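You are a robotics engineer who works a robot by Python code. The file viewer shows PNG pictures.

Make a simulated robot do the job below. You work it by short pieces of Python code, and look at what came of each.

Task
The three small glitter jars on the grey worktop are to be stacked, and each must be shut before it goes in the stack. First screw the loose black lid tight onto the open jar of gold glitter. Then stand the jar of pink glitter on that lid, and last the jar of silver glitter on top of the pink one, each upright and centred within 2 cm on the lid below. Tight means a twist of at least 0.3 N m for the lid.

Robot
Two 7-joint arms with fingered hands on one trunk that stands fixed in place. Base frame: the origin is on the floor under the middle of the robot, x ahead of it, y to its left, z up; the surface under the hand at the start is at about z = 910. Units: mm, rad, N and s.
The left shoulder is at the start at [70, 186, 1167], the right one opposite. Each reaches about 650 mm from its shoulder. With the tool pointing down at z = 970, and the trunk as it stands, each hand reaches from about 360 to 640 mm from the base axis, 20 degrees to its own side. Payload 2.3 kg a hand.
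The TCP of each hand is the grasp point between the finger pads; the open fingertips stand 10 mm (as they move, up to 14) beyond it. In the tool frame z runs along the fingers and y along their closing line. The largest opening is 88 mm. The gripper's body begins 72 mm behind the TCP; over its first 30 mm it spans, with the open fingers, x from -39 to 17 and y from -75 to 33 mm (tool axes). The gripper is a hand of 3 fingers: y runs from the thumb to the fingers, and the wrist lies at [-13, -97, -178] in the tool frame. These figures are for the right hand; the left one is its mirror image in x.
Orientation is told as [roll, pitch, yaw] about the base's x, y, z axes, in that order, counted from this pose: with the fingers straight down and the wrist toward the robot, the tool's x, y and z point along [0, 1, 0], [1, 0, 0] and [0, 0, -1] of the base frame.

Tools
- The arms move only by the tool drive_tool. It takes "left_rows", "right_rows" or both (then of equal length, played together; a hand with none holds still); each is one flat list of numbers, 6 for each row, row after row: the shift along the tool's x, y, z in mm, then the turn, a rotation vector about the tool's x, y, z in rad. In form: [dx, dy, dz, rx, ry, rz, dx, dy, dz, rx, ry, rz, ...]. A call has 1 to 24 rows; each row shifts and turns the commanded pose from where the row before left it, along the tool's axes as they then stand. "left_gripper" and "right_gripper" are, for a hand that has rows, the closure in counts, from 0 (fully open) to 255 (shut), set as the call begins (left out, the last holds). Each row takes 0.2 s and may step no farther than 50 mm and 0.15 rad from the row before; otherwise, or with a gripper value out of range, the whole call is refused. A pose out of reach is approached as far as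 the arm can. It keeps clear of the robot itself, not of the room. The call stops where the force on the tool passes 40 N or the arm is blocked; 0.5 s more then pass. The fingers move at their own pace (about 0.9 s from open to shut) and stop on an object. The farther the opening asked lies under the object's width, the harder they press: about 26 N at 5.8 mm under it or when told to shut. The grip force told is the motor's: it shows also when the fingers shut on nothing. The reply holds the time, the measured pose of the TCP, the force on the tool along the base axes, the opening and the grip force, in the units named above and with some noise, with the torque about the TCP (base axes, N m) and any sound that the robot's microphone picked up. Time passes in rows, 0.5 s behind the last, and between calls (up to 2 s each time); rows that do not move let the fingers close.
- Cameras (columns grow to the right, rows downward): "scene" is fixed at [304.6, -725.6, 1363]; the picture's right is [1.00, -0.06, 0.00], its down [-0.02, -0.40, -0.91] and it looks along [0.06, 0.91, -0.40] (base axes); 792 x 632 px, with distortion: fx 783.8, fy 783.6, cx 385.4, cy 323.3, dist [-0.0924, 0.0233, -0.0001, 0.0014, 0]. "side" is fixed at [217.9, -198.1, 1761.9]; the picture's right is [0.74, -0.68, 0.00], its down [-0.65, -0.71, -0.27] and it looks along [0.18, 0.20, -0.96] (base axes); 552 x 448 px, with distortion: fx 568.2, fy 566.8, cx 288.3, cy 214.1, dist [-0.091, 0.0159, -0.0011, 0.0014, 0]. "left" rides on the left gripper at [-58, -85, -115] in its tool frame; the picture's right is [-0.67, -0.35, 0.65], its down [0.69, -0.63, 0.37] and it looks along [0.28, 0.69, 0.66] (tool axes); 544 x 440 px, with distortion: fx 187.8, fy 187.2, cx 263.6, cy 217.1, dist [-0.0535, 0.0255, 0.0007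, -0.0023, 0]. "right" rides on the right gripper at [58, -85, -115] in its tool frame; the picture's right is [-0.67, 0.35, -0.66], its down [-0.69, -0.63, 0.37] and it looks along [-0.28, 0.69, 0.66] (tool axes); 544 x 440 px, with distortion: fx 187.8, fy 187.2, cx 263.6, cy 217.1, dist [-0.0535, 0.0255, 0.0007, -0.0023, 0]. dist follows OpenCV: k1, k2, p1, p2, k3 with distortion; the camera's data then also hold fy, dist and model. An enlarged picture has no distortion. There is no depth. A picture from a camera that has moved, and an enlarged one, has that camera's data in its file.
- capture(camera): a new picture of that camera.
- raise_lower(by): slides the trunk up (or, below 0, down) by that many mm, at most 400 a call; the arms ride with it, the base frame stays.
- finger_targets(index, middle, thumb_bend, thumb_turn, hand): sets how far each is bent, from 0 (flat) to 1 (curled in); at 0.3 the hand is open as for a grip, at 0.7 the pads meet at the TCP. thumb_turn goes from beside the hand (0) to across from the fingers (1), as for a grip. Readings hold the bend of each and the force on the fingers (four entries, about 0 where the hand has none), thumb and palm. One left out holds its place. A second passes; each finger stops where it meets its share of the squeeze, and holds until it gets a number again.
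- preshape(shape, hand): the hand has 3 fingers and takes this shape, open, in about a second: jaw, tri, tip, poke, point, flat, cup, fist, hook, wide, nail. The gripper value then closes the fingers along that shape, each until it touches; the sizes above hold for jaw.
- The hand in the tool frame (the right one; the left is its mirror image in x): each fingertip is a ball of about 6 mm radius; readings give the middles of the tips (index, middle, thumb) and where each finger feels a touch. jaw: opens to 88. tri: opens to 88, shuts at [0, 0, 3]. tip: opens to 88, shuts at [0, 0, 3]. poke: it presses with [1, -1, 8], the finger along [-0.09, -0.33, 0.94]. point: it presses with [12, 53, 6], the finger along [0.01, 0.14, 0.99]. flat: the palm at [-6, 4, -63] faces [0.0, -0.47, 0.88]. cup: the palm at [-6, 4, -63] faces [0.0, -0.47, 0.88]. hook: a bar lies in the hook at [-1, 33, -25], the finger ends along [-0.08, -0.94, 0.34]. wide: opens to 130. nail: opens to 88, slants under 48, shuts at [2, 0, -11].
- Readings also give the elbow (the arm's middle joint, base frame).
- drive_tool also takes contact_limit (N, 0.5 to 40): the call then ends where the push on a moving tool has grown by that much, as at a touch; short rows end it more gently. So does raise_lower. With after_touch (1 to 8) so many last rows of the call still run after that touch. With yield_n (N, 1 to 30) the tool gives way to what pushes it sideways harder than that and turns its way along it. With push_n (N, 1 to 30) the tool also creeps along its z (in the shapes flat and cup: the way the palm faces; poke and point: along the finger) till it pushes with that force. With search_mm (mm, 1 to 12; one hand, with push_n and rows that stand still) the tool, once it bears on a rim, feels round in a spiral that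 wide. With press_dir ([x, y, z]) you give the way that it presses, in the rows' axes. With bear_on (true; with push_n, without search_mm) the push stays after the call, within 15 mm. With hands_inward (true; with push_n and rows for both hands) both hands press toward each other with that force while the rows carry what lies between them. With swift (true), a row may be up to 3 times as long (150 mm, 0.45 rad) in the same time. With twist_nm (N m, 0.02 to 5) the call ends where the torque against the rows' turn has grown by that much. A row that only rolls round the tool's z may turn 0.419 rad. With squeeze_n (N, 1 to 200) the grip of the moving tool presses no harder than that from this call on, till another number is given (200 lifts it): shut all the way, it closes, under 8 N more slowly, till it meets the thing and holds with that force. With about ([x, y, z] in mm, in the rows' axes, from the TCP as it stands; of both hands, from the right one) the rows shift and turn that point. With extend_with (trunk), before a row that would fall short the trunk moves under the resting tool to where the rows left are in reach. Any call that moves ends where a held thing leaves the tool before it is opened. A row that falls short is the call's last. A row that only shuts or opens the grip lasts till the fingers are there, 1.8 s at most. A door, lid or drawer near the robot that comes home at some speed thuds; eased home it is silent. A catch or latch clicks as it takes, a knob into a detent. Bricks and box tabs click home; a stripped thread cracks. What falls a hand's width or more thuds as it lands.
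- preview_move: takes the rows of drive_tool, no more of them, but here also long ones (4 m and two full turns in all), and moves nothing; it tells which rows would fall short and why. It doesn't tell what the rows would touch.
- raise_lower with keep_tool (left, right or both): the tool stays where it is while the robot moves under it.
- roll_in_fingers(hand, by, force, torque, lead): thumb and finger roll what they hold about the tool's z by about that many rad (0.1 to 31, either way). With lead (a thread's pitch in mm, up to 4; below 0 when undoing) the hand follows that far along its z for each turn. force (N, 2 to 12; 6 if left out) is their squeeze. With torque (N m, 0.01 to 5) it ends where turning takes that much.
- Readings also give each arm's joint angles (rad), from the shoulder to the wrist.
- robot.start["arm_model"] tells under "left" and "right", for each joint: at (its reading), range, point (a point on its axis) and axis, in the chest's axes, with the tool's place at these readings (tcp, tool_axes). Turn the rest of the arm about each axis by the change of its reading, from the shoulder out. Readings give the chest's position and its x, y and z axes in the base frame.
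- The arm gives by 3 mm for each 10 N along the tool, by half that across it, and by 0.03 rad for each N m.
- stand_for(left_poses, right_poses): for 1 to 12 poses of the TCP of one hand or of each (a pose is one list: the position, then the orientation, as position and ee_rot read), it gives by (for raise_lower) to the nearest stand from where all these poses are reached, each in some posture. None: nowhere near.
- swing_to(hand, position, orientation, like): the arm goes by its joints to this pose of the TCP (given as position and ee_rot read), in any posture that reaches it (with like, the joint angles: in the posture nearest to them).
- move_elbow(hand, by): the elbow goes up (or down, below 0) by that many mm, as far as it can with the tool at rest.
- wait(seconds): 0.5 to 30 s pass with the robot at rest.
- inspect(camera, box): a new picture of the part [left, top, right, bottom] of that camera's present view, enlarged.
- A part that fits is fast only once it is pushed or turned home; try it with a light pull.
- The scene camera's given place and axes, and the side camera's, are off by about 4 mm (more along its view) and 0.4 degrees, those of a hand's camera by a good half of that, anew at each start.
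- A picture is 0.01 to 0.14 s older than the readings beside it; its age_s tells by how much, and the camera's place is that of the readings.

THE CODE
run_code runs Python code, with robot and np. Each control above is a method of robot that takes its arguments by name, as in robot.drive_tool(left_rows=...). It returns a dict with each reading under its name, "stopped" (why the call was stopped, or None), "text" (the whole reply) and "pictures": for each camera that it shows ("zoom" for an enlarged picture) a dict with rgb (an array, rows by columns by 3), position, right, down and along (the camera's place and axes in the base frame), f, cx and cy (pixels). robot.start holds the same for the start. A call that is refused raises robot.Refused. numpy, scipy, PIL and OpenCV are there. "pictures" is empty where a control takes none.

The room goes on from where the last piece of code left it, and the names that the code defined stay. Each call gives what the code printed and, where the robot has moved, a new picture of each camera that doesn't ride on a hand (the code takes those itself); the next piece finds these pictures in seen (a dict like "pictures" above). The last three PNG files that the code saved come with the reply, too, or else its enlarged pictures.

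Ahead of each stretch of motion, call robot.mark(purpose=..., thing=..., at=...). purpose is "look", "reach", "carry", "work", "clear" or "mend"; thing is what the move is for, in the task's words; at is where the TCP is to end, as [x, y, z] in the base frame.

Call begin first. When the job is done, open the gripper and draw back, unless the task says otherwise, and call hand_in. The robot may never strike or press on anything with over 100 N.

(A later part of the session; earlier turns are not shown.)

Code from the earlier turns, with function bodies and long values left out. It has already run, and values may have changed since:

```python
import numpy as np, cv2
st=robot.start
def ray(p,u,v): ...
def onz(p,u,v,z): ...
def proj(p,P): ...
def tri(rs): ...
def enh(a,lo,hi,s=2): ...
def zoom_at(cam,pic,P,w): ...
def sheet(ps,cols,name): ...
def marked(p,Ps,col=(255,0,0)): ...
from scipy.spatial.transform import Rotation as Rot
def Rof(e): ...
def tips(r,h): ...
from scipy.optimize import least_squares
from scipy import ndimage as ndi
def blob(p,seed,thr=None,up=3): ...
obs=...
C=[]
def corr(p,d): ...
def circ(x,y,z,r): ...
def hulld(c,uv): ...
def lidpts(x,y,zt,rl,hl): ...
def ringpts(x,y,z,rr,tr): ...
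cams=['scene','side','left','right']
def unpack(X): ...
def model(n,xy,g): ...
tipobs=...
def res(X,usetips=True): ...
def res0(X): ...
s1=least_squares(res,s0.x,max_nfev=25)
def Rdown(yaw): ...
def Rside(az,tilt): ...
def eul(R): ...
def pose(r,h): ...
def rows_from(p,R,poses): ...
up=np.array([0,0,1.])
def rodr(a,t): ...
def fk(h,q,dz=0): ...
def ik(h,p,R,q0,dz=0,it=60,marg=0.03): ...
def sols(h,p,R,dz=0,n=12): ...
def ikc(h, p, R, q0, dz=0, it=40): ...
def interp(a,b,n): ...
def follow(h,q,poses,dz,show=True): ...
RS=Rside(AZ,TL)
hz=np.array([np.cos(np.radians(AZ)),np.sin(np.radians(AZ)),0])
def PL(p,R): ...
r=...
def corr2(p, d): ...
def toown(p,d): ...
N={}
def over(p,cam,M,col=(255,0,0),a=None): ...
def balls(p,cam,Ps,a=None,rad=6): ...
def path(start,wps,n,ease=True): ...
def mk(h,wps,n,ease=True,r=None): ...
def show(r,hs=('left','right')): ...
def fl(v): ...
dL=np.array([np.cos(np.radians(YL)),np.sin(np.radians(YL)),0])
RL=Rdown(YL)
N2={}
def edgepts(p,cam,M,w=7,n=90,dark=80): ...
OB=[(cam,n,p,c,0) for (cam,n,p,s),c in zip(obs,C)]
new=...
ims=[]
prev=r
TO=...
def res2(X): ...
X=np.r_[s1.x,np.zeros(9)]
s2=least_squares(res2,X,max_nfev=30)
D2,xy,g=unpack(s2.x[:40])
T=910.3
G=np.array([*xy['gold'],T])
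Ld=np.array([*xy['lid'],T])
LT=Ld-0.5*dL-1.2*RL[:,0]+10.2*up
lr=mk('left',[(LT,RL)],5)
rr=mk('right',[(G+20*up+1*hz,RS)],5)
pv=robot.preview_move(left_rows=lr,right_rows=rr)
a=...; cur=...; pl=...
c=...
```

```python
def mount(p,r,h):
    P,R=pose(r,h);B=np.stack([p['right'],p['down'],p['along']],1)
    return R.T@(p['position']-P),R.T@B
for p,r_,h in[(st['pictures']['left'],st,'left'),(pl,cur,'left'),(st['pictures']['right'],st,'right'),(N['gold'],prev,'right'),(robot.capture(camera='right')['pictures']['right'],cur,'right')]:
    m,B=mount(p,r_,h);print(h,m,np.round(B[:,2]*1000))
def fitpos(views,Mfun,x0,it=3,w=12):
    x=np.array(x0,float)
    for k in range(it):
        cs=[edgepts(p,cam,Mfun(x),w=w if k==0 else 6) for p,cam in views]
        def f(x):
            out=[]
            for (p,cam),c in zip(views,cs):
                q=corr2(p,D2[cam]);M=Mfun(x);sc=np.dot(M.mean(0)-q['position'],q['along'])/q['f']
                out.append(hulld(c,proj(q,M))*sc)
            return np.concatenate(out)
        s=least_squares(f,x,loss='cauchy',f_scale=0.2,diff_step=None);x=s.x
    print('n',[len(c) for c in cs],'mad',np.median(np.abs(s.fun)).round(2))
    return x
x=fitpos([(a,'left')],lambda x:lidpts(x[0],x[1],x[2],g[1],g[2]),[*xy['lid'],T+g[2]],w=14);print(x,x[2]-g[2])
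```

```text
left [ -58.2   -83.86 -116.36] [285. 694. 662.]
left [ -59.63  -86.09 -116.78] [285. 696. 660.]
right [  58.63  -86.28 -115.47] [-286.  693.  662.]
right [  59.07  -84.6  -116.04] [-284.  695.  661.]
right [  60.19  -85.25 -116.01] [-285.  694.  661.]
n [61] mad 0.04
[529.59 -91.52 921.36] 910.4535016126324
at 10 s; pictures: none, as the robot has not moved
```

```python
robot.mark(purpose='reach',thing='loose black lid (left hand) and gold jar (right hand)',at=[529,-92,920.5])
cur=robot.drive_tool(left_rows=[0,0,2.9,0,0,0],contact_limit=3);show(cur,['left'])
cur=robot.drive_tool(left_rows=[0]*12,right_rows=[0]*12,left_gripper=255,right_gripper=255,squeeze_n=16);show(cur)
pl=robot.capture(camera='left')['pictures']['left'];pr=robot.capture(camera='right')['pictures']['right']
a=zoom_at('left',pl,Ld+10*up,140);b=zoom_at('scene',st['pictures']['scene'],Ld+15*up,132);c=zoom_at('right',pr,G+30*up,150);d=zoom_at('scene',st['pictures']['scene'],G+30*up,132)
sheet([over(b,'scene',model('lid',xy,g)),over(d,'scene',model('gold',xy,g)),over(a,'left',model('lid',xy,g)),over(c,'right',model('gold',xy,g))],2,'a.png')
```

```text
t 10.2 stopped None
left [528.3, -92.0, 920.7] [ -0.2   0.  -25.2] F [0.3, 0.1, 0.4] M [0.0, -0.02, -0.01] gap 68.7 grip 0.0 ff [0.1, 0.6, 0.0, 0.1, 0.1, 0.0] 
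   tips [[-5.5, 39.6, 3.5], [9.2, 40.2, 3.1], [0.1, -41.1, 3.2]] q [1.627, -0.265, 1.185, 0.621, 1.599, 0.803, -2.578]
['left_touch: [-, [8.0, 40.7, 10.5], -]', "left joints allow a turn about the tool's z of: [0.175, -0.349]"] [5.9, -2.4, 1127.3]
t 12.6 stopped None
left [528.5, -92.0, 920.8] [ -0.2   0.  -25.2] F [-0.7, 0.3, 0.0] M [-0.04, 0.01, 0.04] gap 37.1 grip 15.8 ff [10.6, 5.7, 0.0, 0.0, 16.0, 0.0] 
   tips [[-5.9, 24.3, 3.6], [10.8, 25.8, 2.7], [-0.1, -27.5, 3.6]] q [1.627, -0.265, 1.187, 0.621, 1.599, 0.803, -2.578]
right [429.3, -31.0, 928.0] [ 70.9   0.3 -27.8] F [-0.1, -1.0, 1.0] M [0.04, -0.06, -0.03] gap 37.7 grip 15.5 ff [9.6, 4.8, 0.1, 0.0, 14.5, 0.0] 
   tips [[5.6, 21.9, 3.1], [-8.8, 25.7, 3.1], [0.0, -25.9, 1.8]] q [1.239, 0.777, 1.18, 2.182, -0.454, 1.087, 0.045]
['left_touch: [[-4.6, 20.5, 2.8], [7.7, 22.1, 3.1], [0.7, -24.2, 1.6]]', 'right_touch: [[3.5, 18.3, 2.4], [-9.6, 22.0, 2.0], [0.3, -22.6, 1.9]]', "left joints allow a turn about the tool's z of: [0.175, -0.349]", "right joints allow a turn about the tool's z of: [4.887, -5.411]"] [6.0, -2.4, 1127.3]
at 13 s; pictures: scene, side, a.png
```

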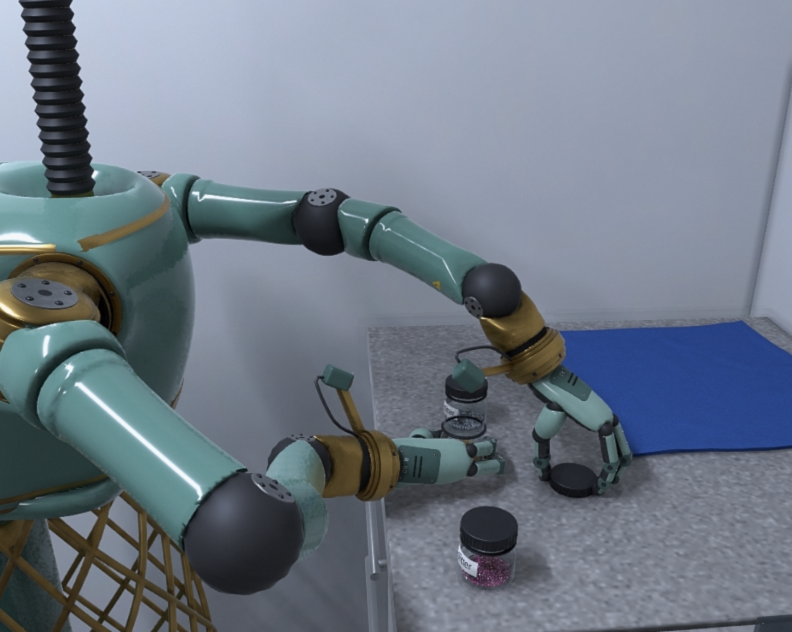

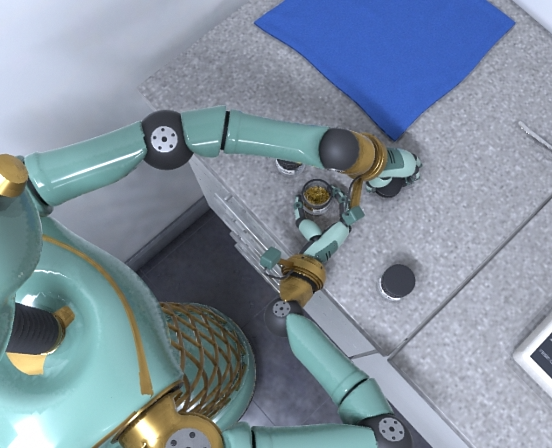

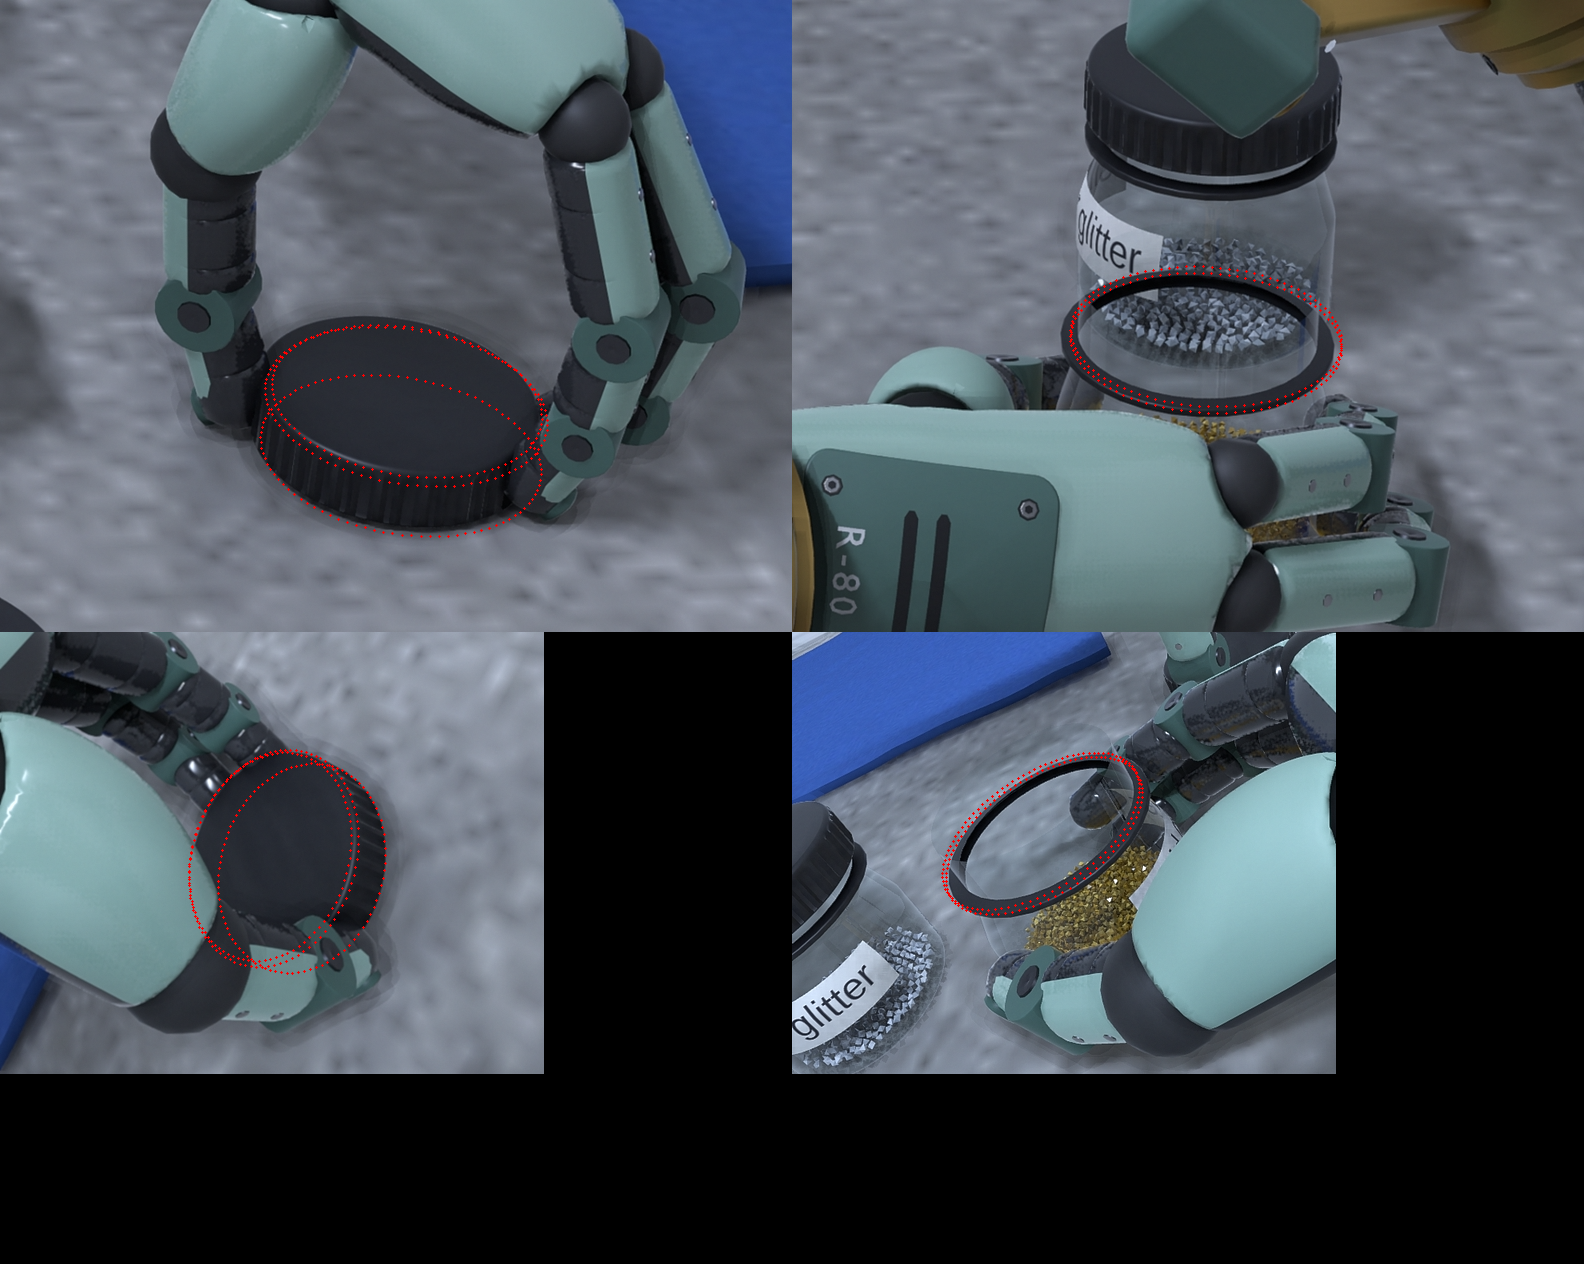

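```python
def tilt(M,c,ax,ay):
    return (M-c)@Rot.from_rotvec([ax,ay,0]).as_matrix().T+c
def ringM(x): return tilt(ringpts(x[0],x[1],x[2],g[3],g[5]),np.array(x[:3]),x[3]*0.01,x[4]*0.01)
def lidM(x): return tilt(lidpts(x[0],x[1],x[2],g[1],g[2]),np.array(x[:3]),x[3]*0.01,x[4]*0.01)
e=zoom_at('side',st['pictures']['side'],G+38*up,92)
xg=fitpos([(d,'scene'),(e,'side')],ringM,[*xy['gold'],T+g[4],0,0],w=14);print('ring fixed cams',xg)
print('ring right cam',fitpos([(c,'right')],ringM,xg))
xl=fitpos([(b,'scene')],lambda x:lidM([x[0],x[1],g[0]+g[2],x[2],x[3]]),[*xy['lid'],0,0],w=14);print('lid scene',xl)
xl2=fitpos([(a,'left')],lidM,[*xy['lid'],T+g[2],0,0],w=10);print('lid left',xl2)
P,R=pose(cur,'left');print('in tool',R.T@(np.array([*xl[:2],g[0]+g[2]])-P),R.T@(xl2[:3]-P))
Pc=a['position']-R@np.array([-58,-85,-115.]);print(Pc,R.T@(xl2[:3]-Pc))
G=np.array([xg[0],xg[1],T])
Y0=40;off=np.array([1.2,-1.0,0])   # lid centre in the tool frame
HV=G+74*up-Rdown(Y0)@off
wps=[(P+np.array([-4,2,38]),Rdown(-24)),((P+HV)/2*[1,1,0]+(T+80)*up,Rdown(2)),(HV,Rdown(Y0))]
lr=mk('left',wps,14)
pv=robot.preview_move(left_rows=lr);print(pv['text'])
```

```text
n [80, 57] mad 0.06
ring fixed cams [425.98 -33.4  949.58   0.14   0.18]
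n [64] mad 0.07
ring right cam [427.85 -32.78 947.69   1.69   0.98]
n [70] mad 0.1
lid scene [529.27 -88.14   3.69   2.84]
n [43] mad 0.06
lid left [529.36 -89.59 921.6   -2.11   2.38]
in tool [ 3.82 -0.95 -0.66] [ 2.55 -0.25 -0.81]
[528.86 -92.64 921.13] [ 2.98 -0.85 -0.48]
left max step 22.3 0.122
every row is in reach
left fingertips at the last pose, as now bent (base frame): [[446.0, -20.0, 979.0], [436.0, -7.0, 980.0], [403.0, -48.0, 980.0]]
at 13 s; pictures: scene, side, 123_zoom.png
```

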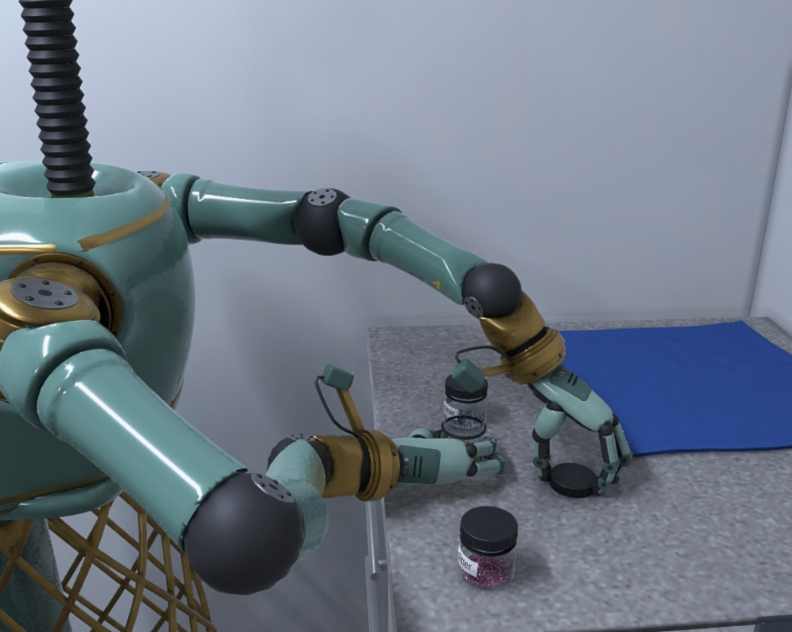

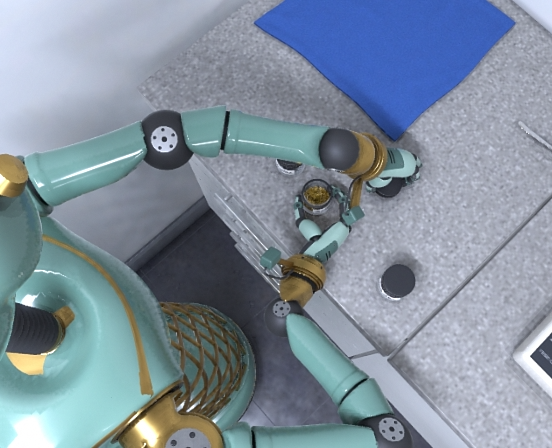

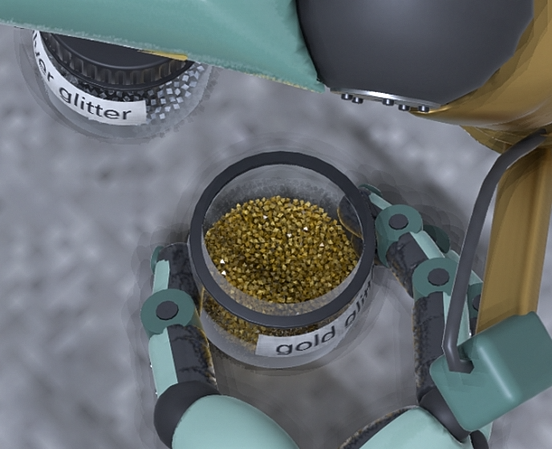

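```python
off=np.array([3.0,-0.8,0])
HV=G+72*up-Rdown(Y0)@off
wps=[(P+np.array([-4,2,38]),Rdown(-24)),((P+HV)/2*[1,1,0]+(T+80)*up,Rdown(2)),(HV,Rdown(Y0))]
lr=mk('left',wps,14)
robot.mark(purpose='carry',thing='loose black lid',at=fl(HV))
cur=robot.drive_tool(left_rows=lr);show(cur);print(HV)
pl=robot.capture(camera='left')['pictures']['left'];pr=robot.capture(camera='right')['pictures']['right']
a=zoom_at('left',pl,G+65*up,140);c=zoom_at('right',pr,G+52*up,150);d=zoom_at('scene',st['pictures']['scene'],G+55*up,132);e=zoom_at('side',st['pictures']['side'],G+55*up,92)
P,R=pose(cur,'left');Lc=P+R@np.array([3,-0.8,-0.6])
sheet([over(d,'scene',np.vstack([ringM(xg),lidM([*Lc,0,0])])),e,over(a,'left',lidM([*Lc,0,0])),over(c,'right',np.vstack([ringM(xg),lidM([*Lc,0,0])]))],2,'a.png')
```

```text
left max step 22.3 0.122
t 16.7 stopped None
left [423.6, -32.9, 979.0] [-0.1 -0.1 39.8] F [-1.0, -0.4, -0.3] M [0.03, -0.01, -0.04] gap 37.1 grip 16.0 ff [10.2, 6.1, 0.1, 0.0, 15.9, 0.0] 
   tips [[-5.6, 23.5, 3.1], [9.1, 24.7, 3.2], [-0.3, -28.0, 2.1]] q [2.094, -0.267, 1.077, 1.292, 1.693, 1.489, -1.021]
right [429.2, -31.0, 928.0] [ 70.9   0.3 -27.8] F [0.3, -1.0, -0.5] M [-0.02, 0.02, 0.02] gap 36.3 grip 15.9 ff [9.9, 5.1, 0.1, 0.0, 14.8, 0.0] 
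   tips [[5.6, 21.9, 3.1], [-8.8, 25.7, 3.1], [0.0, -25.9, 1.8]] q [1.241, 0.777, 1.18, 2.178, -0.454, 1.086, 0.047]
['left_touch: [[-3.4, 19.8, 2.8], [8.9, 20.6, 3.7], [0.0, -24.4, 2.1]]', 'right_touch: [[3.7, 19.0, 2.3], [-9.8, 22.2, 2.4], [0.9, -22.9, 1.2]]', "left joints allow a turn about the tool's z of: [1.745, -0.349]"] [5.1, -1.8, 1126.2]
[428.52 -35.19 982.3 ]
Traceback (most recent call last):
  File "code23", line 11, in <module>
    sheet([over(d,'scene',np.vstack([ringM(xg),lidM([*Lc,0,0])])),e,over(a,'left',lidM([*Lc,0,0])),over(c,'right',np.vstack([ringM(xg),lidM([*Lc,0,0])]))],2,'a.png')
    ~~~~~^^^^^^^^^^^^^^^^^^^^^^^^^^^^^^^^^^^^^^^^^^^^^^^^^^^^^^^^^^^^^^^^^^^^^^^^^^^^^^^^^^^^^^^^^^^^^^^^^^^^^^^^^^^^^^^^^^^^^^^^^^^^^^^^^^^^^^^^^^^^^^^^^^^^^^^^^^^^
  File "code4", line 14, in sheet
    H=max(p.shape[0] for p in ps);W=max(p.shape[1] for p in ps)
  File "code4", line 14, in <genexpr>
    H=max(p.shape[0] for p in ps);W=max(p.shape[1] for p in ps)
          ^^^^^^^
AttributeError: 'dict' object has no attribute 'shape'
at 17 s; pictures: scene, side, 130_zoom.png, 131_zoom.png, 132_zoom.png
```

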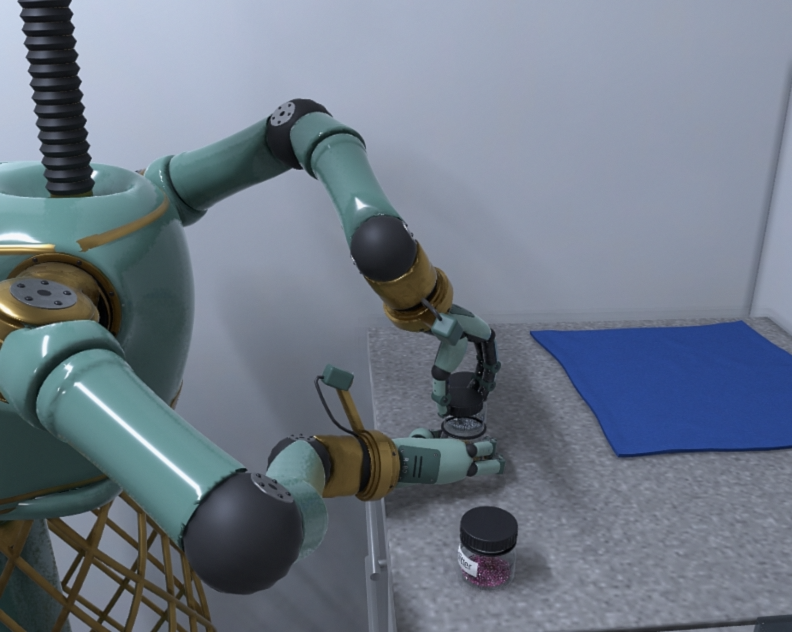

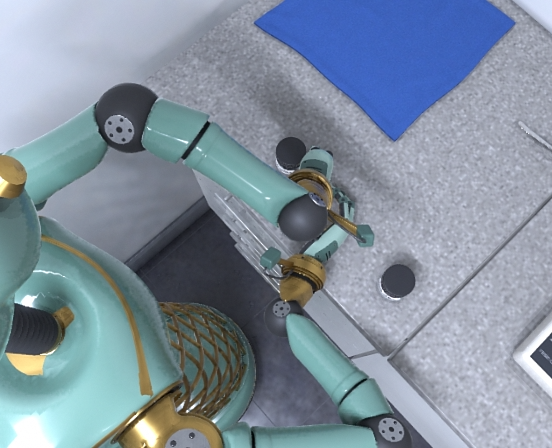

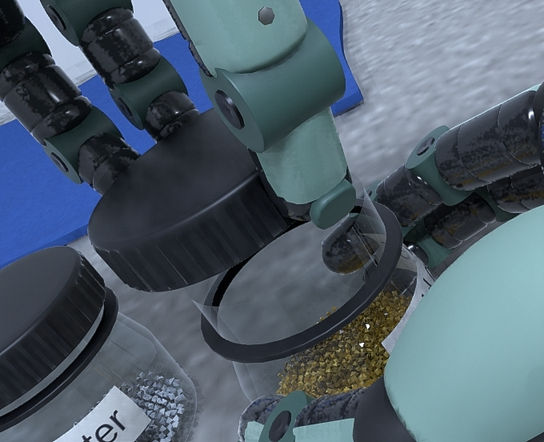

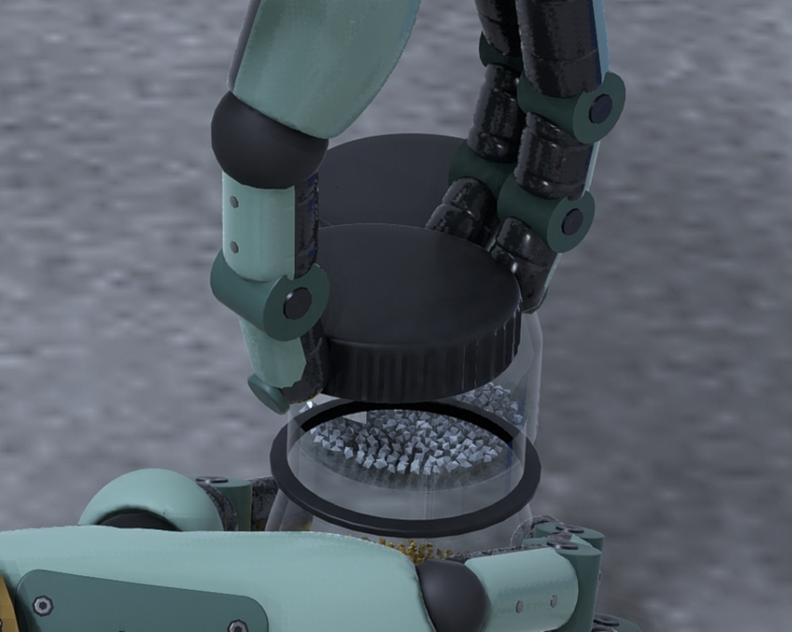

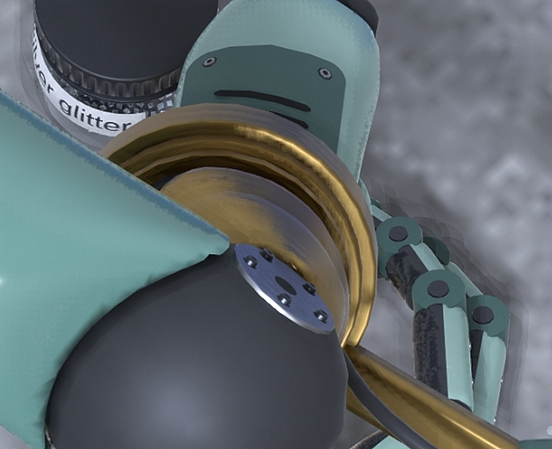

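```python
def shifted(p,dv):
    q=dict(p);q['position']=np.array(p['position'])+dv;return q
def anchor(p,cam,x):
    """shift a hand camera's picture so that the ring lies where the fixed cameras put it"""
    y=fitpos([(p,cam)],lambda y:ringM([*y,0,0]),x[:3],w=12);print(' anchor',y-x[:3]);return shifted(p,x[:3]-y)
xs=fitpos([(d,'scene')],lambda y:ringM([*y,xg[2],0,0]),xg[:2]);print('ring scene',xs)
c2=anchor(c,'right',xg)
xl=fitpos([(d,'scene'),(c2,'right')],lambda x:lidM([*x,0,0]),Lc,w=14);print(Lc,xl)
xl5=fitpos([(d,'scene'),(c2,'right')],lidM,[*xl,0,0],w=8);print(xl5)
xl2=fitpos([(a,'left')],lambda x:lidM([*x,0,0]),Lc,w=12);print('left',xl2, R.T@(xl2-P))
def big(a,s=1.5): return cv2.resize(a,None,fx=s,fy=s,interpolation=cv2.INTER_CUBIC)
sheet([over(d,'scene',np.vstack([ringM(xg),lidM(xl5)])),big(over(c2,'right',np.vstack([ringM(xg),lidM(xl5)])),1.43),big(over(a,'left',np.vstack([ringM(xg),lidM(xl5)])),1.43)],2,'a.png')
```

```text
n [71] mad 0.04
ring scene [425.87 -33.38]
n [43] mad 0.09
 anchor [ 1.09  0.16 -1.07]
n [23, 14] mad 0.45
[421.06 -31.11 979.59] [421.71 -30.37 979.83]
n [24, 11] mad 0.23
[421.92 -30.18 979.2   -5.33   2.64]
n [35] mad 0.1
left [423.32 -30.82 980.31] [ 1.78  1.12 -1.32]
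at 17 s; pictures: a.png
```

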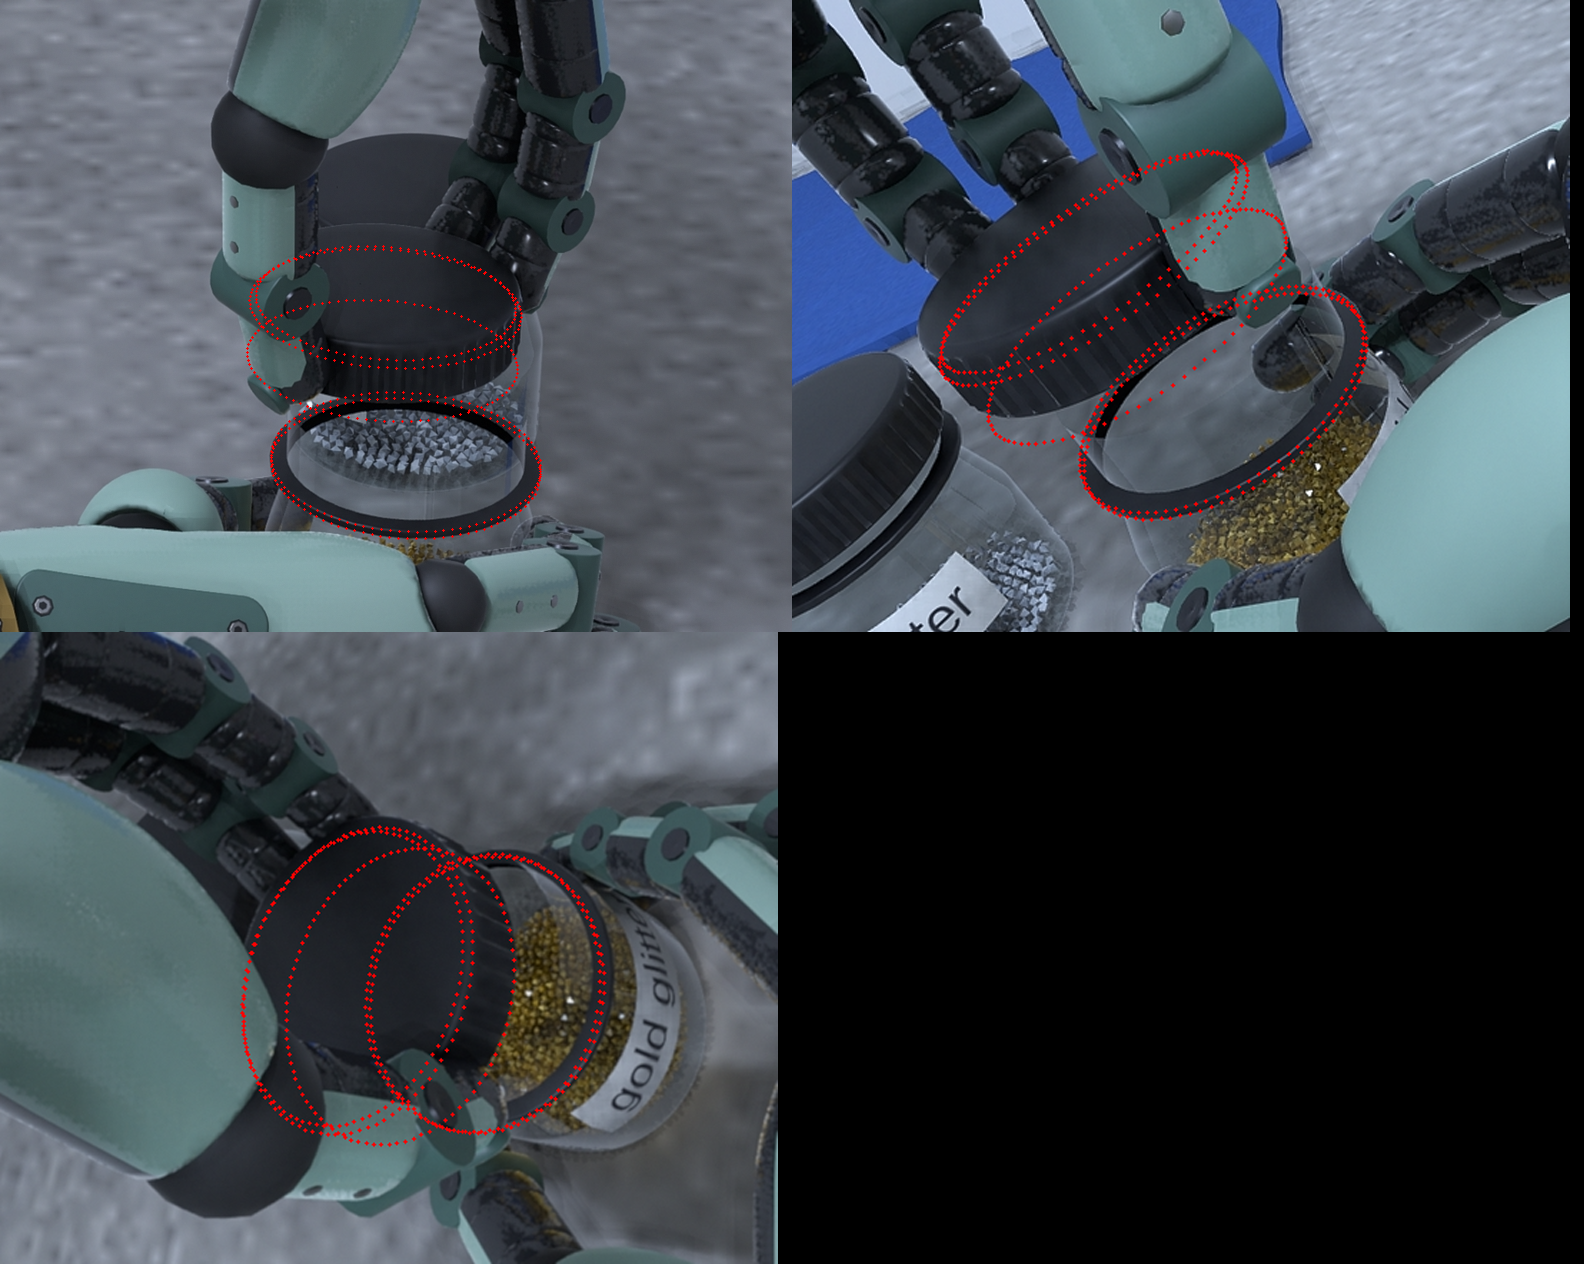

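```python
xl=fitpos([(d,'scene'),(c2,'right')],lambda x:lidM([*x,0,0]),[422.3,-29.5,983],w=10);print(xl)
xl5=fitpos([(d,'scene'),(c2,'right')],lidM,[*xl,0,0],w=6);print(xl5)
ya=fitpos([(a,'left')],lambda y:ringM([*y,0,0]),xg[:3]+[1.5,-0.5,-1],w=8);print('ring in left',ya,'lid-ring',xl2-ya,'vs',xl-xg[:3])
sheet([over(d,'scene',np.vstack([ringM(xg),lidM(xl5)])),big(over(c2,'right',np.vstack([ringM(xg),lidM(xl5)])),1.43),big(over(a,'left',np.vstack([ringM([*ya,0,0]),lidM([*xl2,0,0])])),1.43)],2,'a.png')
```

```text
n [29, 34] mad 0.14
[421.54 -30.51 983.74]
n [30, 33] mad 0.15
[421.57 -30.57 983.79  -0.03  -0.78]
n [24] mad 0.04
ring in left [427.52 -34.04 947.56] lid-ring [-4.21  3.22 32.75] vs [-4.45  2.9  34.16]
at 17 s; pictures: a.png
```

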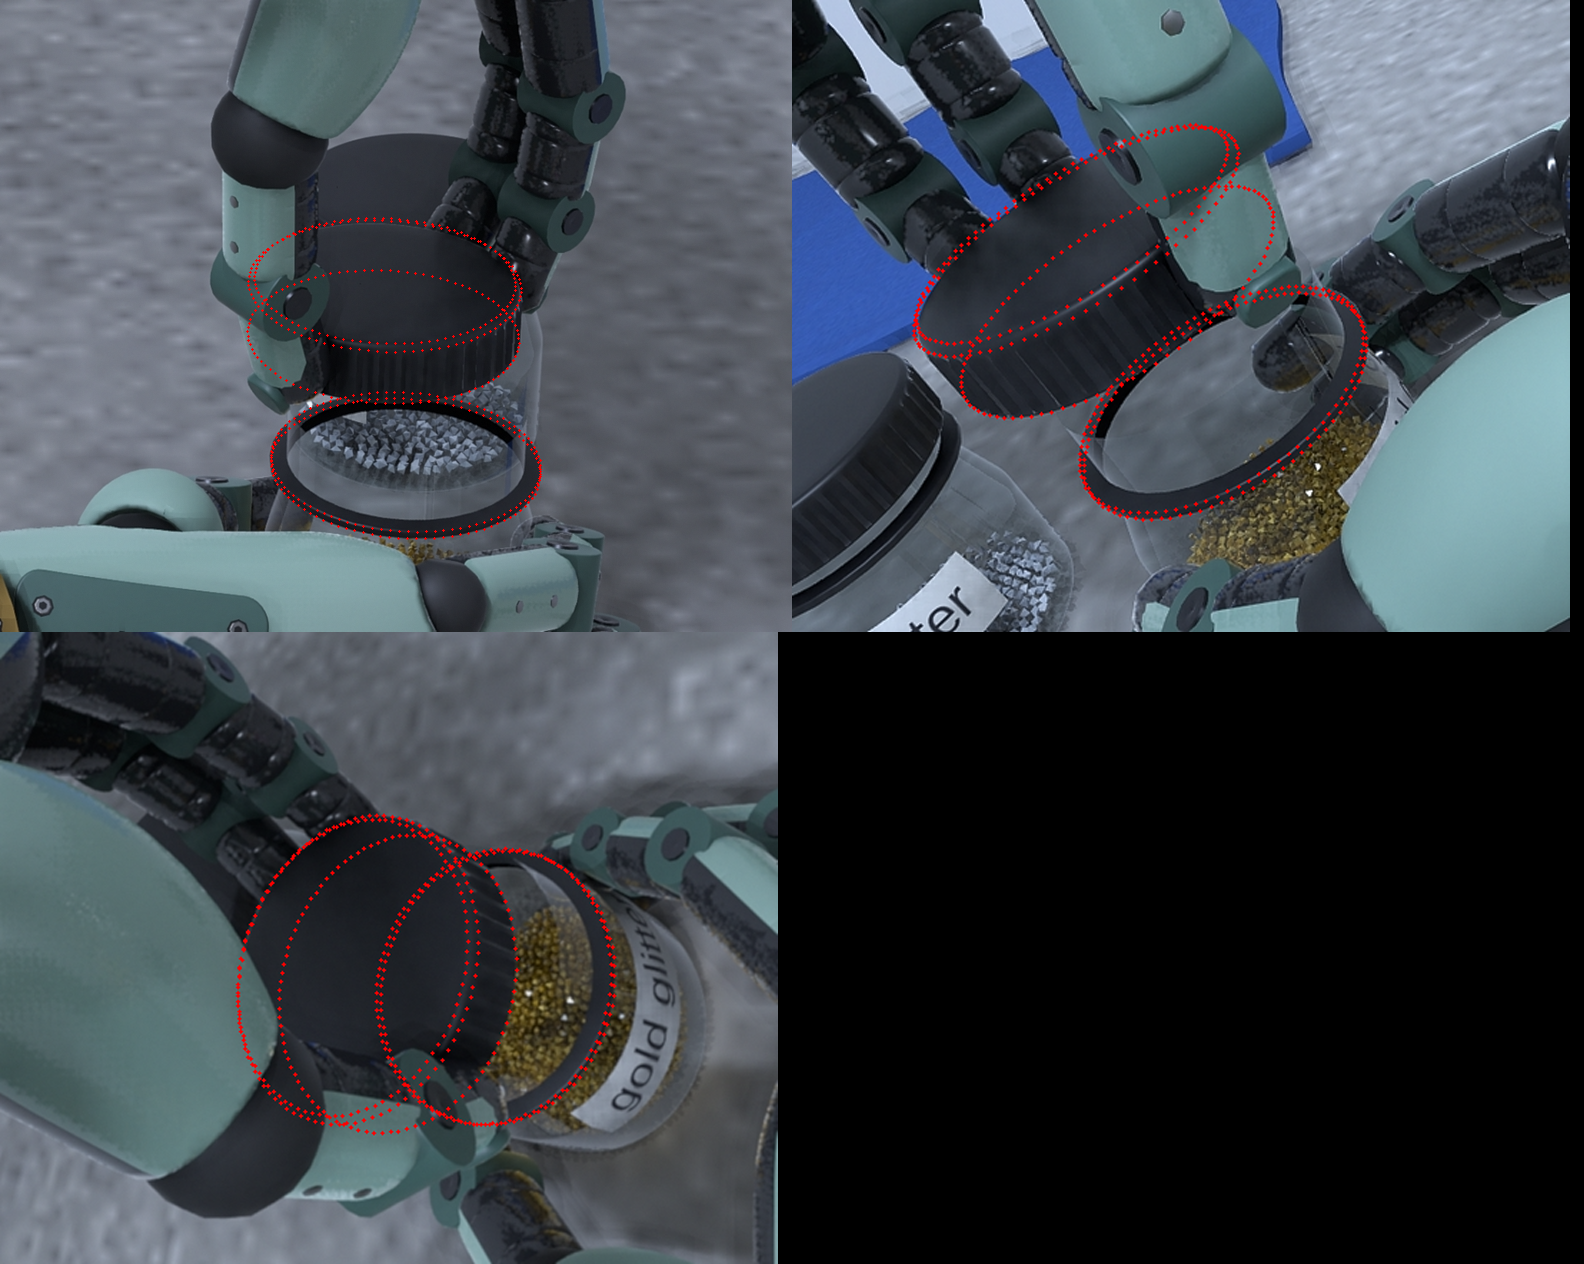

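```python
def shift_rows(h,dv,n=1):
    P,R=pose(cur,h);return [float(v) for v in list(R.T@np.array(dv)/n)+[0,0,0]]*n
def look(lid0):
    global a,c2,d,pl,pr
    pl=robot.capture(camera='left')['pictures']['left'];pr=robot.capture(camera='right')['pictures']['right']
    a=zoom_at('left',pl,G+52*up,140);c=zoom_at('right',pr,G+46*up,150);d=zoom_at('scene',st['pictures']['scene'],G+48*up,132)
    xs=fitpos([(d,'scene')],lambda y:ringM([*y,xg[2],0,0]),xg[:2]);print('ring scene',xs)
    c2=shifted(c,c2shift)
    xl=fitpos([(d,'scene'),(c2,'right')],lambda x:lidM([*x,0,0]),lid0,w=10);print('lid',xl,'rel',xl-xg[:3])
    sheet([over(d,'scene',np.vstack([ringM(xg),lidM([*xl,0,0])])),big(over(c2,'right',np.vstack([ringM(xg),lidM([*xl,0,0])])),1.43),d['rgb'],big(a['rgb'],1.43)],2,'a.png')
    return xl
c2shift=c2['position']-c['position']
robot.mark(purpose='carry',thing='loose black lid',at=[428,-36,967])
cur=robot.drive_tool(left_rows=shift_rows('left',[4.35,-3.0,-8],2),contact_limit=3);show(cur,['left'])
xl=look([426,-33.4,975.7])
```

```text
t 17.5 stopped None
left [429.7, -35.9, 972.3] [-0.1  0.  39.8] F [0.1, -0.1, -0.4] M [-0.01, 0.01, 0.0] gap 37.4 grip 16.1 ff [11.6, 5.8, 0.1, 0.1, 16.3, 0.0] 
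   tips [[-4.1, 23.0, 3.3], [9.1, 24.7, 3.2], [-0.3, -28.0, 2.1]] q [2.063, -0.291, 1.059, 1.248, 1.682, 1.478, -1.03]
['left_touch: [[-3.2, 20.1, 3.6], [8.4, 20.7, 3.2], [0.3, -24.3, 1.7]]', 'right_touch: [[5.1, 19.3, 3.2], [-9.8, 21.8, 1.7], [-0.1, -22.9, 0.7]]', "left joints allow a turn about the tool's z of: [1.745, -0.349]"] [5.2, -1.9, 1126.2]
n [47] mad 0.04
ring scene [425.95 -33.48]
n [36, 36] mad 0.15
lid [424.97 -34.18 975.54] rel [-1.01 -0.77 25.96]
at 18 s; pictures: scene, side, a.png
```

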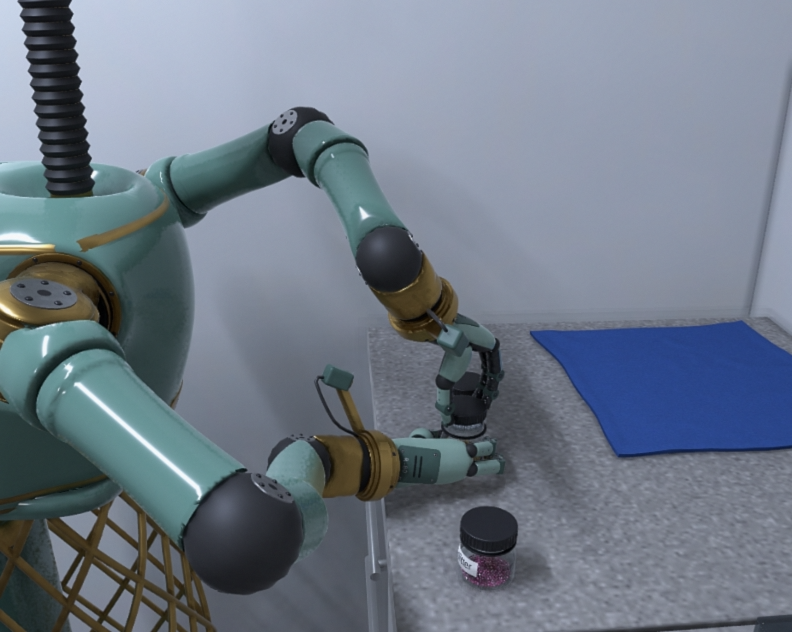

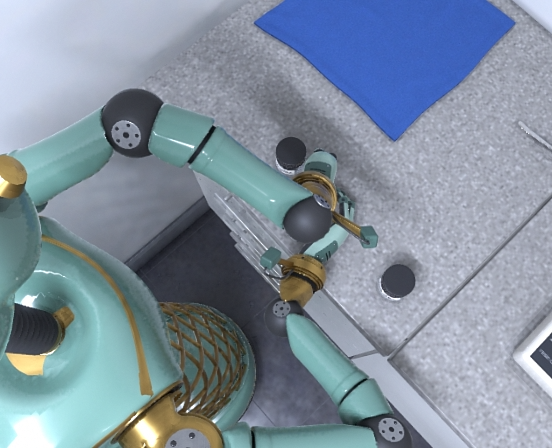

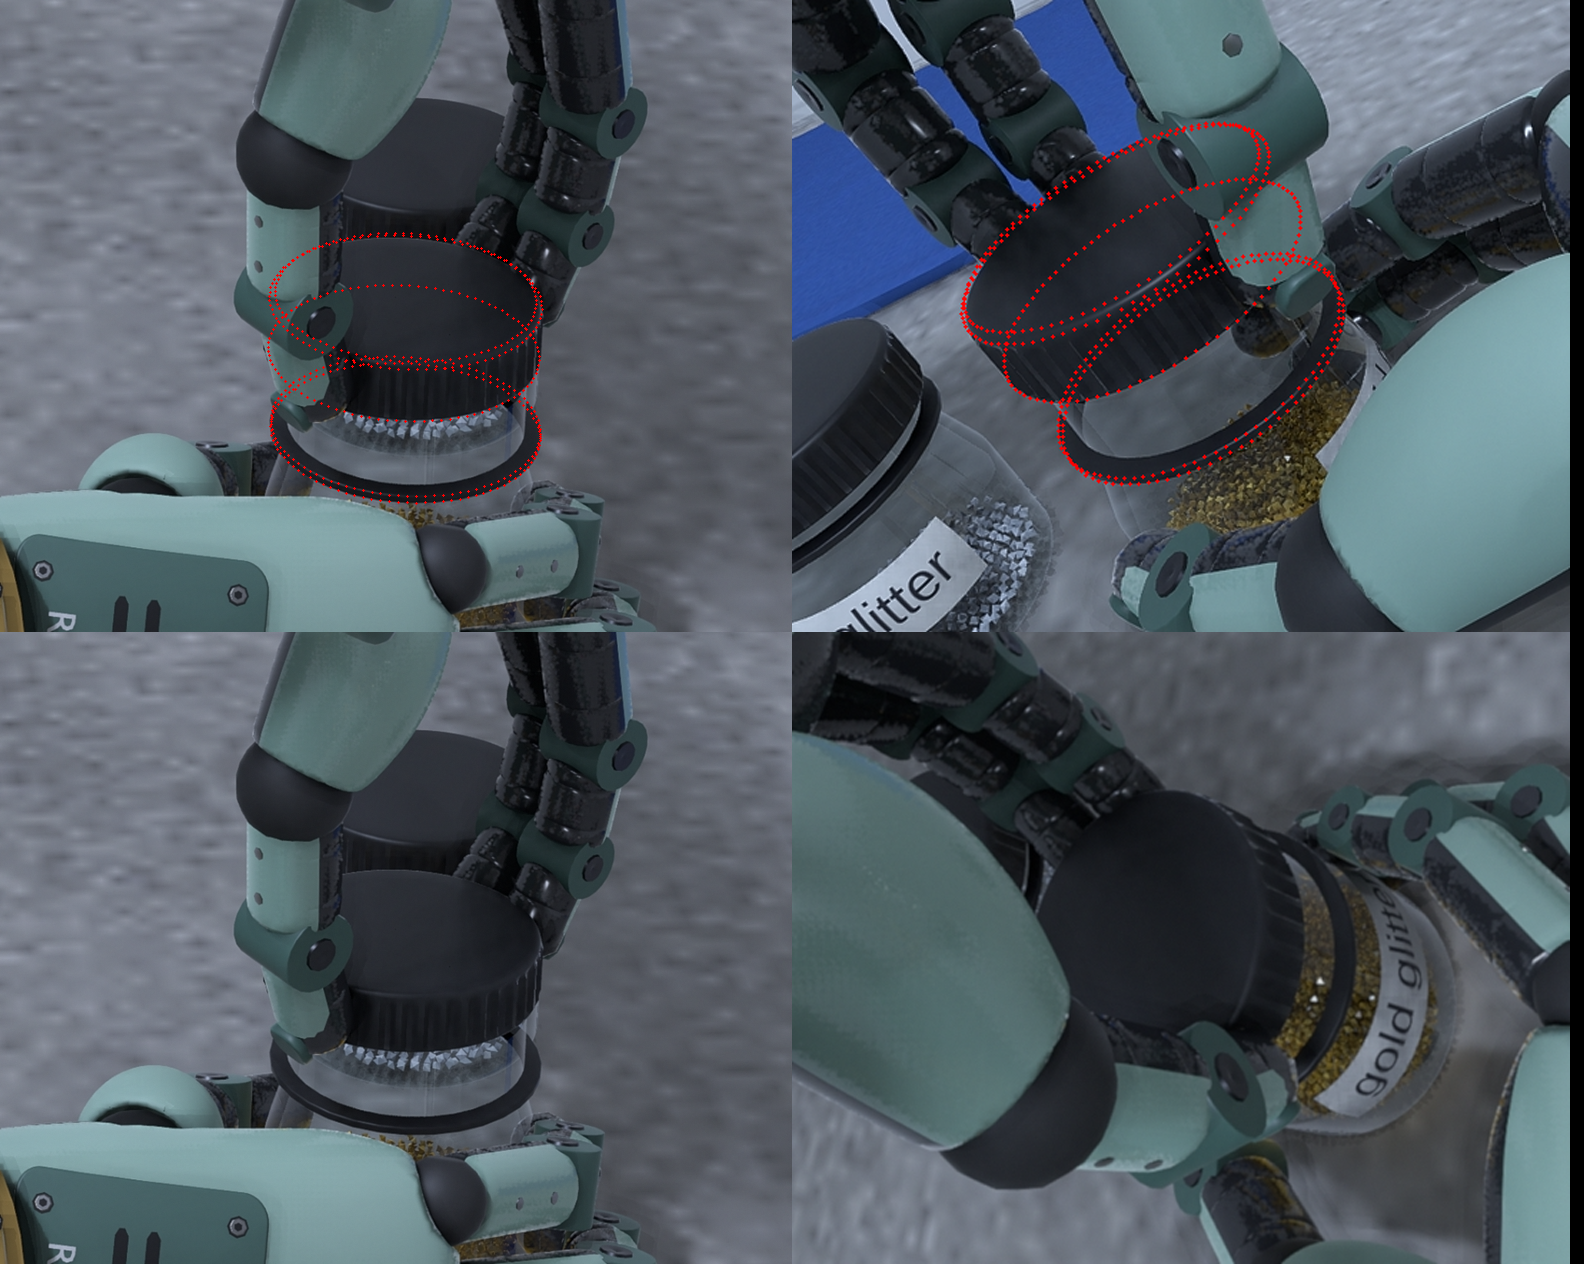

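```python
robot.mark(purpose='carry',thing='loose black lid',at=[430,-35,963])
rows=shift_rows('left',[0.9,0.6,-1.5])+shift_rows('left',[0,0,-12],8)
cur=robot.drive_tool(left_rows=rows,contact_limit=3);show(cur)
xl=look([426,-33.4,975.5+cur['left_position'][2]-972.3])
```

```text
t 19.7 stopped stopped in row 9 (left hand): the force on the tool changed by as much as was asked; the commanded pose now lies on the row's line, as far along as the tool got
left [429.5, -33.6, 963.3] [-0.1 -0.2 39.8] F [-0.3, 0.5, 1.2] M [0.05, -0.01, -0.01] gap 37.3 grip 16.0 ff [11.2, 6.3, 0.0, 0.1, 16.3, 0.0] 
   tips [[-4.1, 23.0, 3.3], [9.3, 23.6, 3.6], [-0.3, -28.0, 2.1]] q [2.04, -0.295, 1.042, 1.248, 1.667, 1.463, -1.019]
right [429.0, -31.2, 928.1] [ 70.9   0.3 -27.8] F [0.0, 0.5, 1.1] M [-0.03, 0.02, -0.01] gap 36.5 grip 16.1 ff [9.9, 4.8, 0.0, 0.1, 14.7, 0.1] 
   tips [[5.6, 21.9, 3.1], [-8.8, 25.7, 3.1], [0.0, -25.9, 1.8]] q [1.241, 0.777, 1.18, 2.178, -0.452, 1.084, 0.047]
['left_touch: [[-3.1, 20.6, 2.2], [9.1, 20.9, 3.1], [0.3, -24.1, 2.7]]', 'right_touch: [[4.0, 18.9, 2.4], [-10.7, 22.1, 1.4], [0.5, -23.5, 0.8]]', "left joints allow a turn about the tool's z of: [1.745, -0.349]", "stopped in row 9 (left hand): the force on the tool changed by as much as was asked; the commanded pose now lies on the row's line, as far along as the tool got"] [4.3, -2.6, 1126.4]
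n [44] mad 0.08
ring scene [425.9  -33.32]
n [44, 43] mad 0.07
lid [426.3  -33.14 967.25] rel [ 0.32  0.27 17.66]
at 20 s; pictures: scene, side, a.png
```

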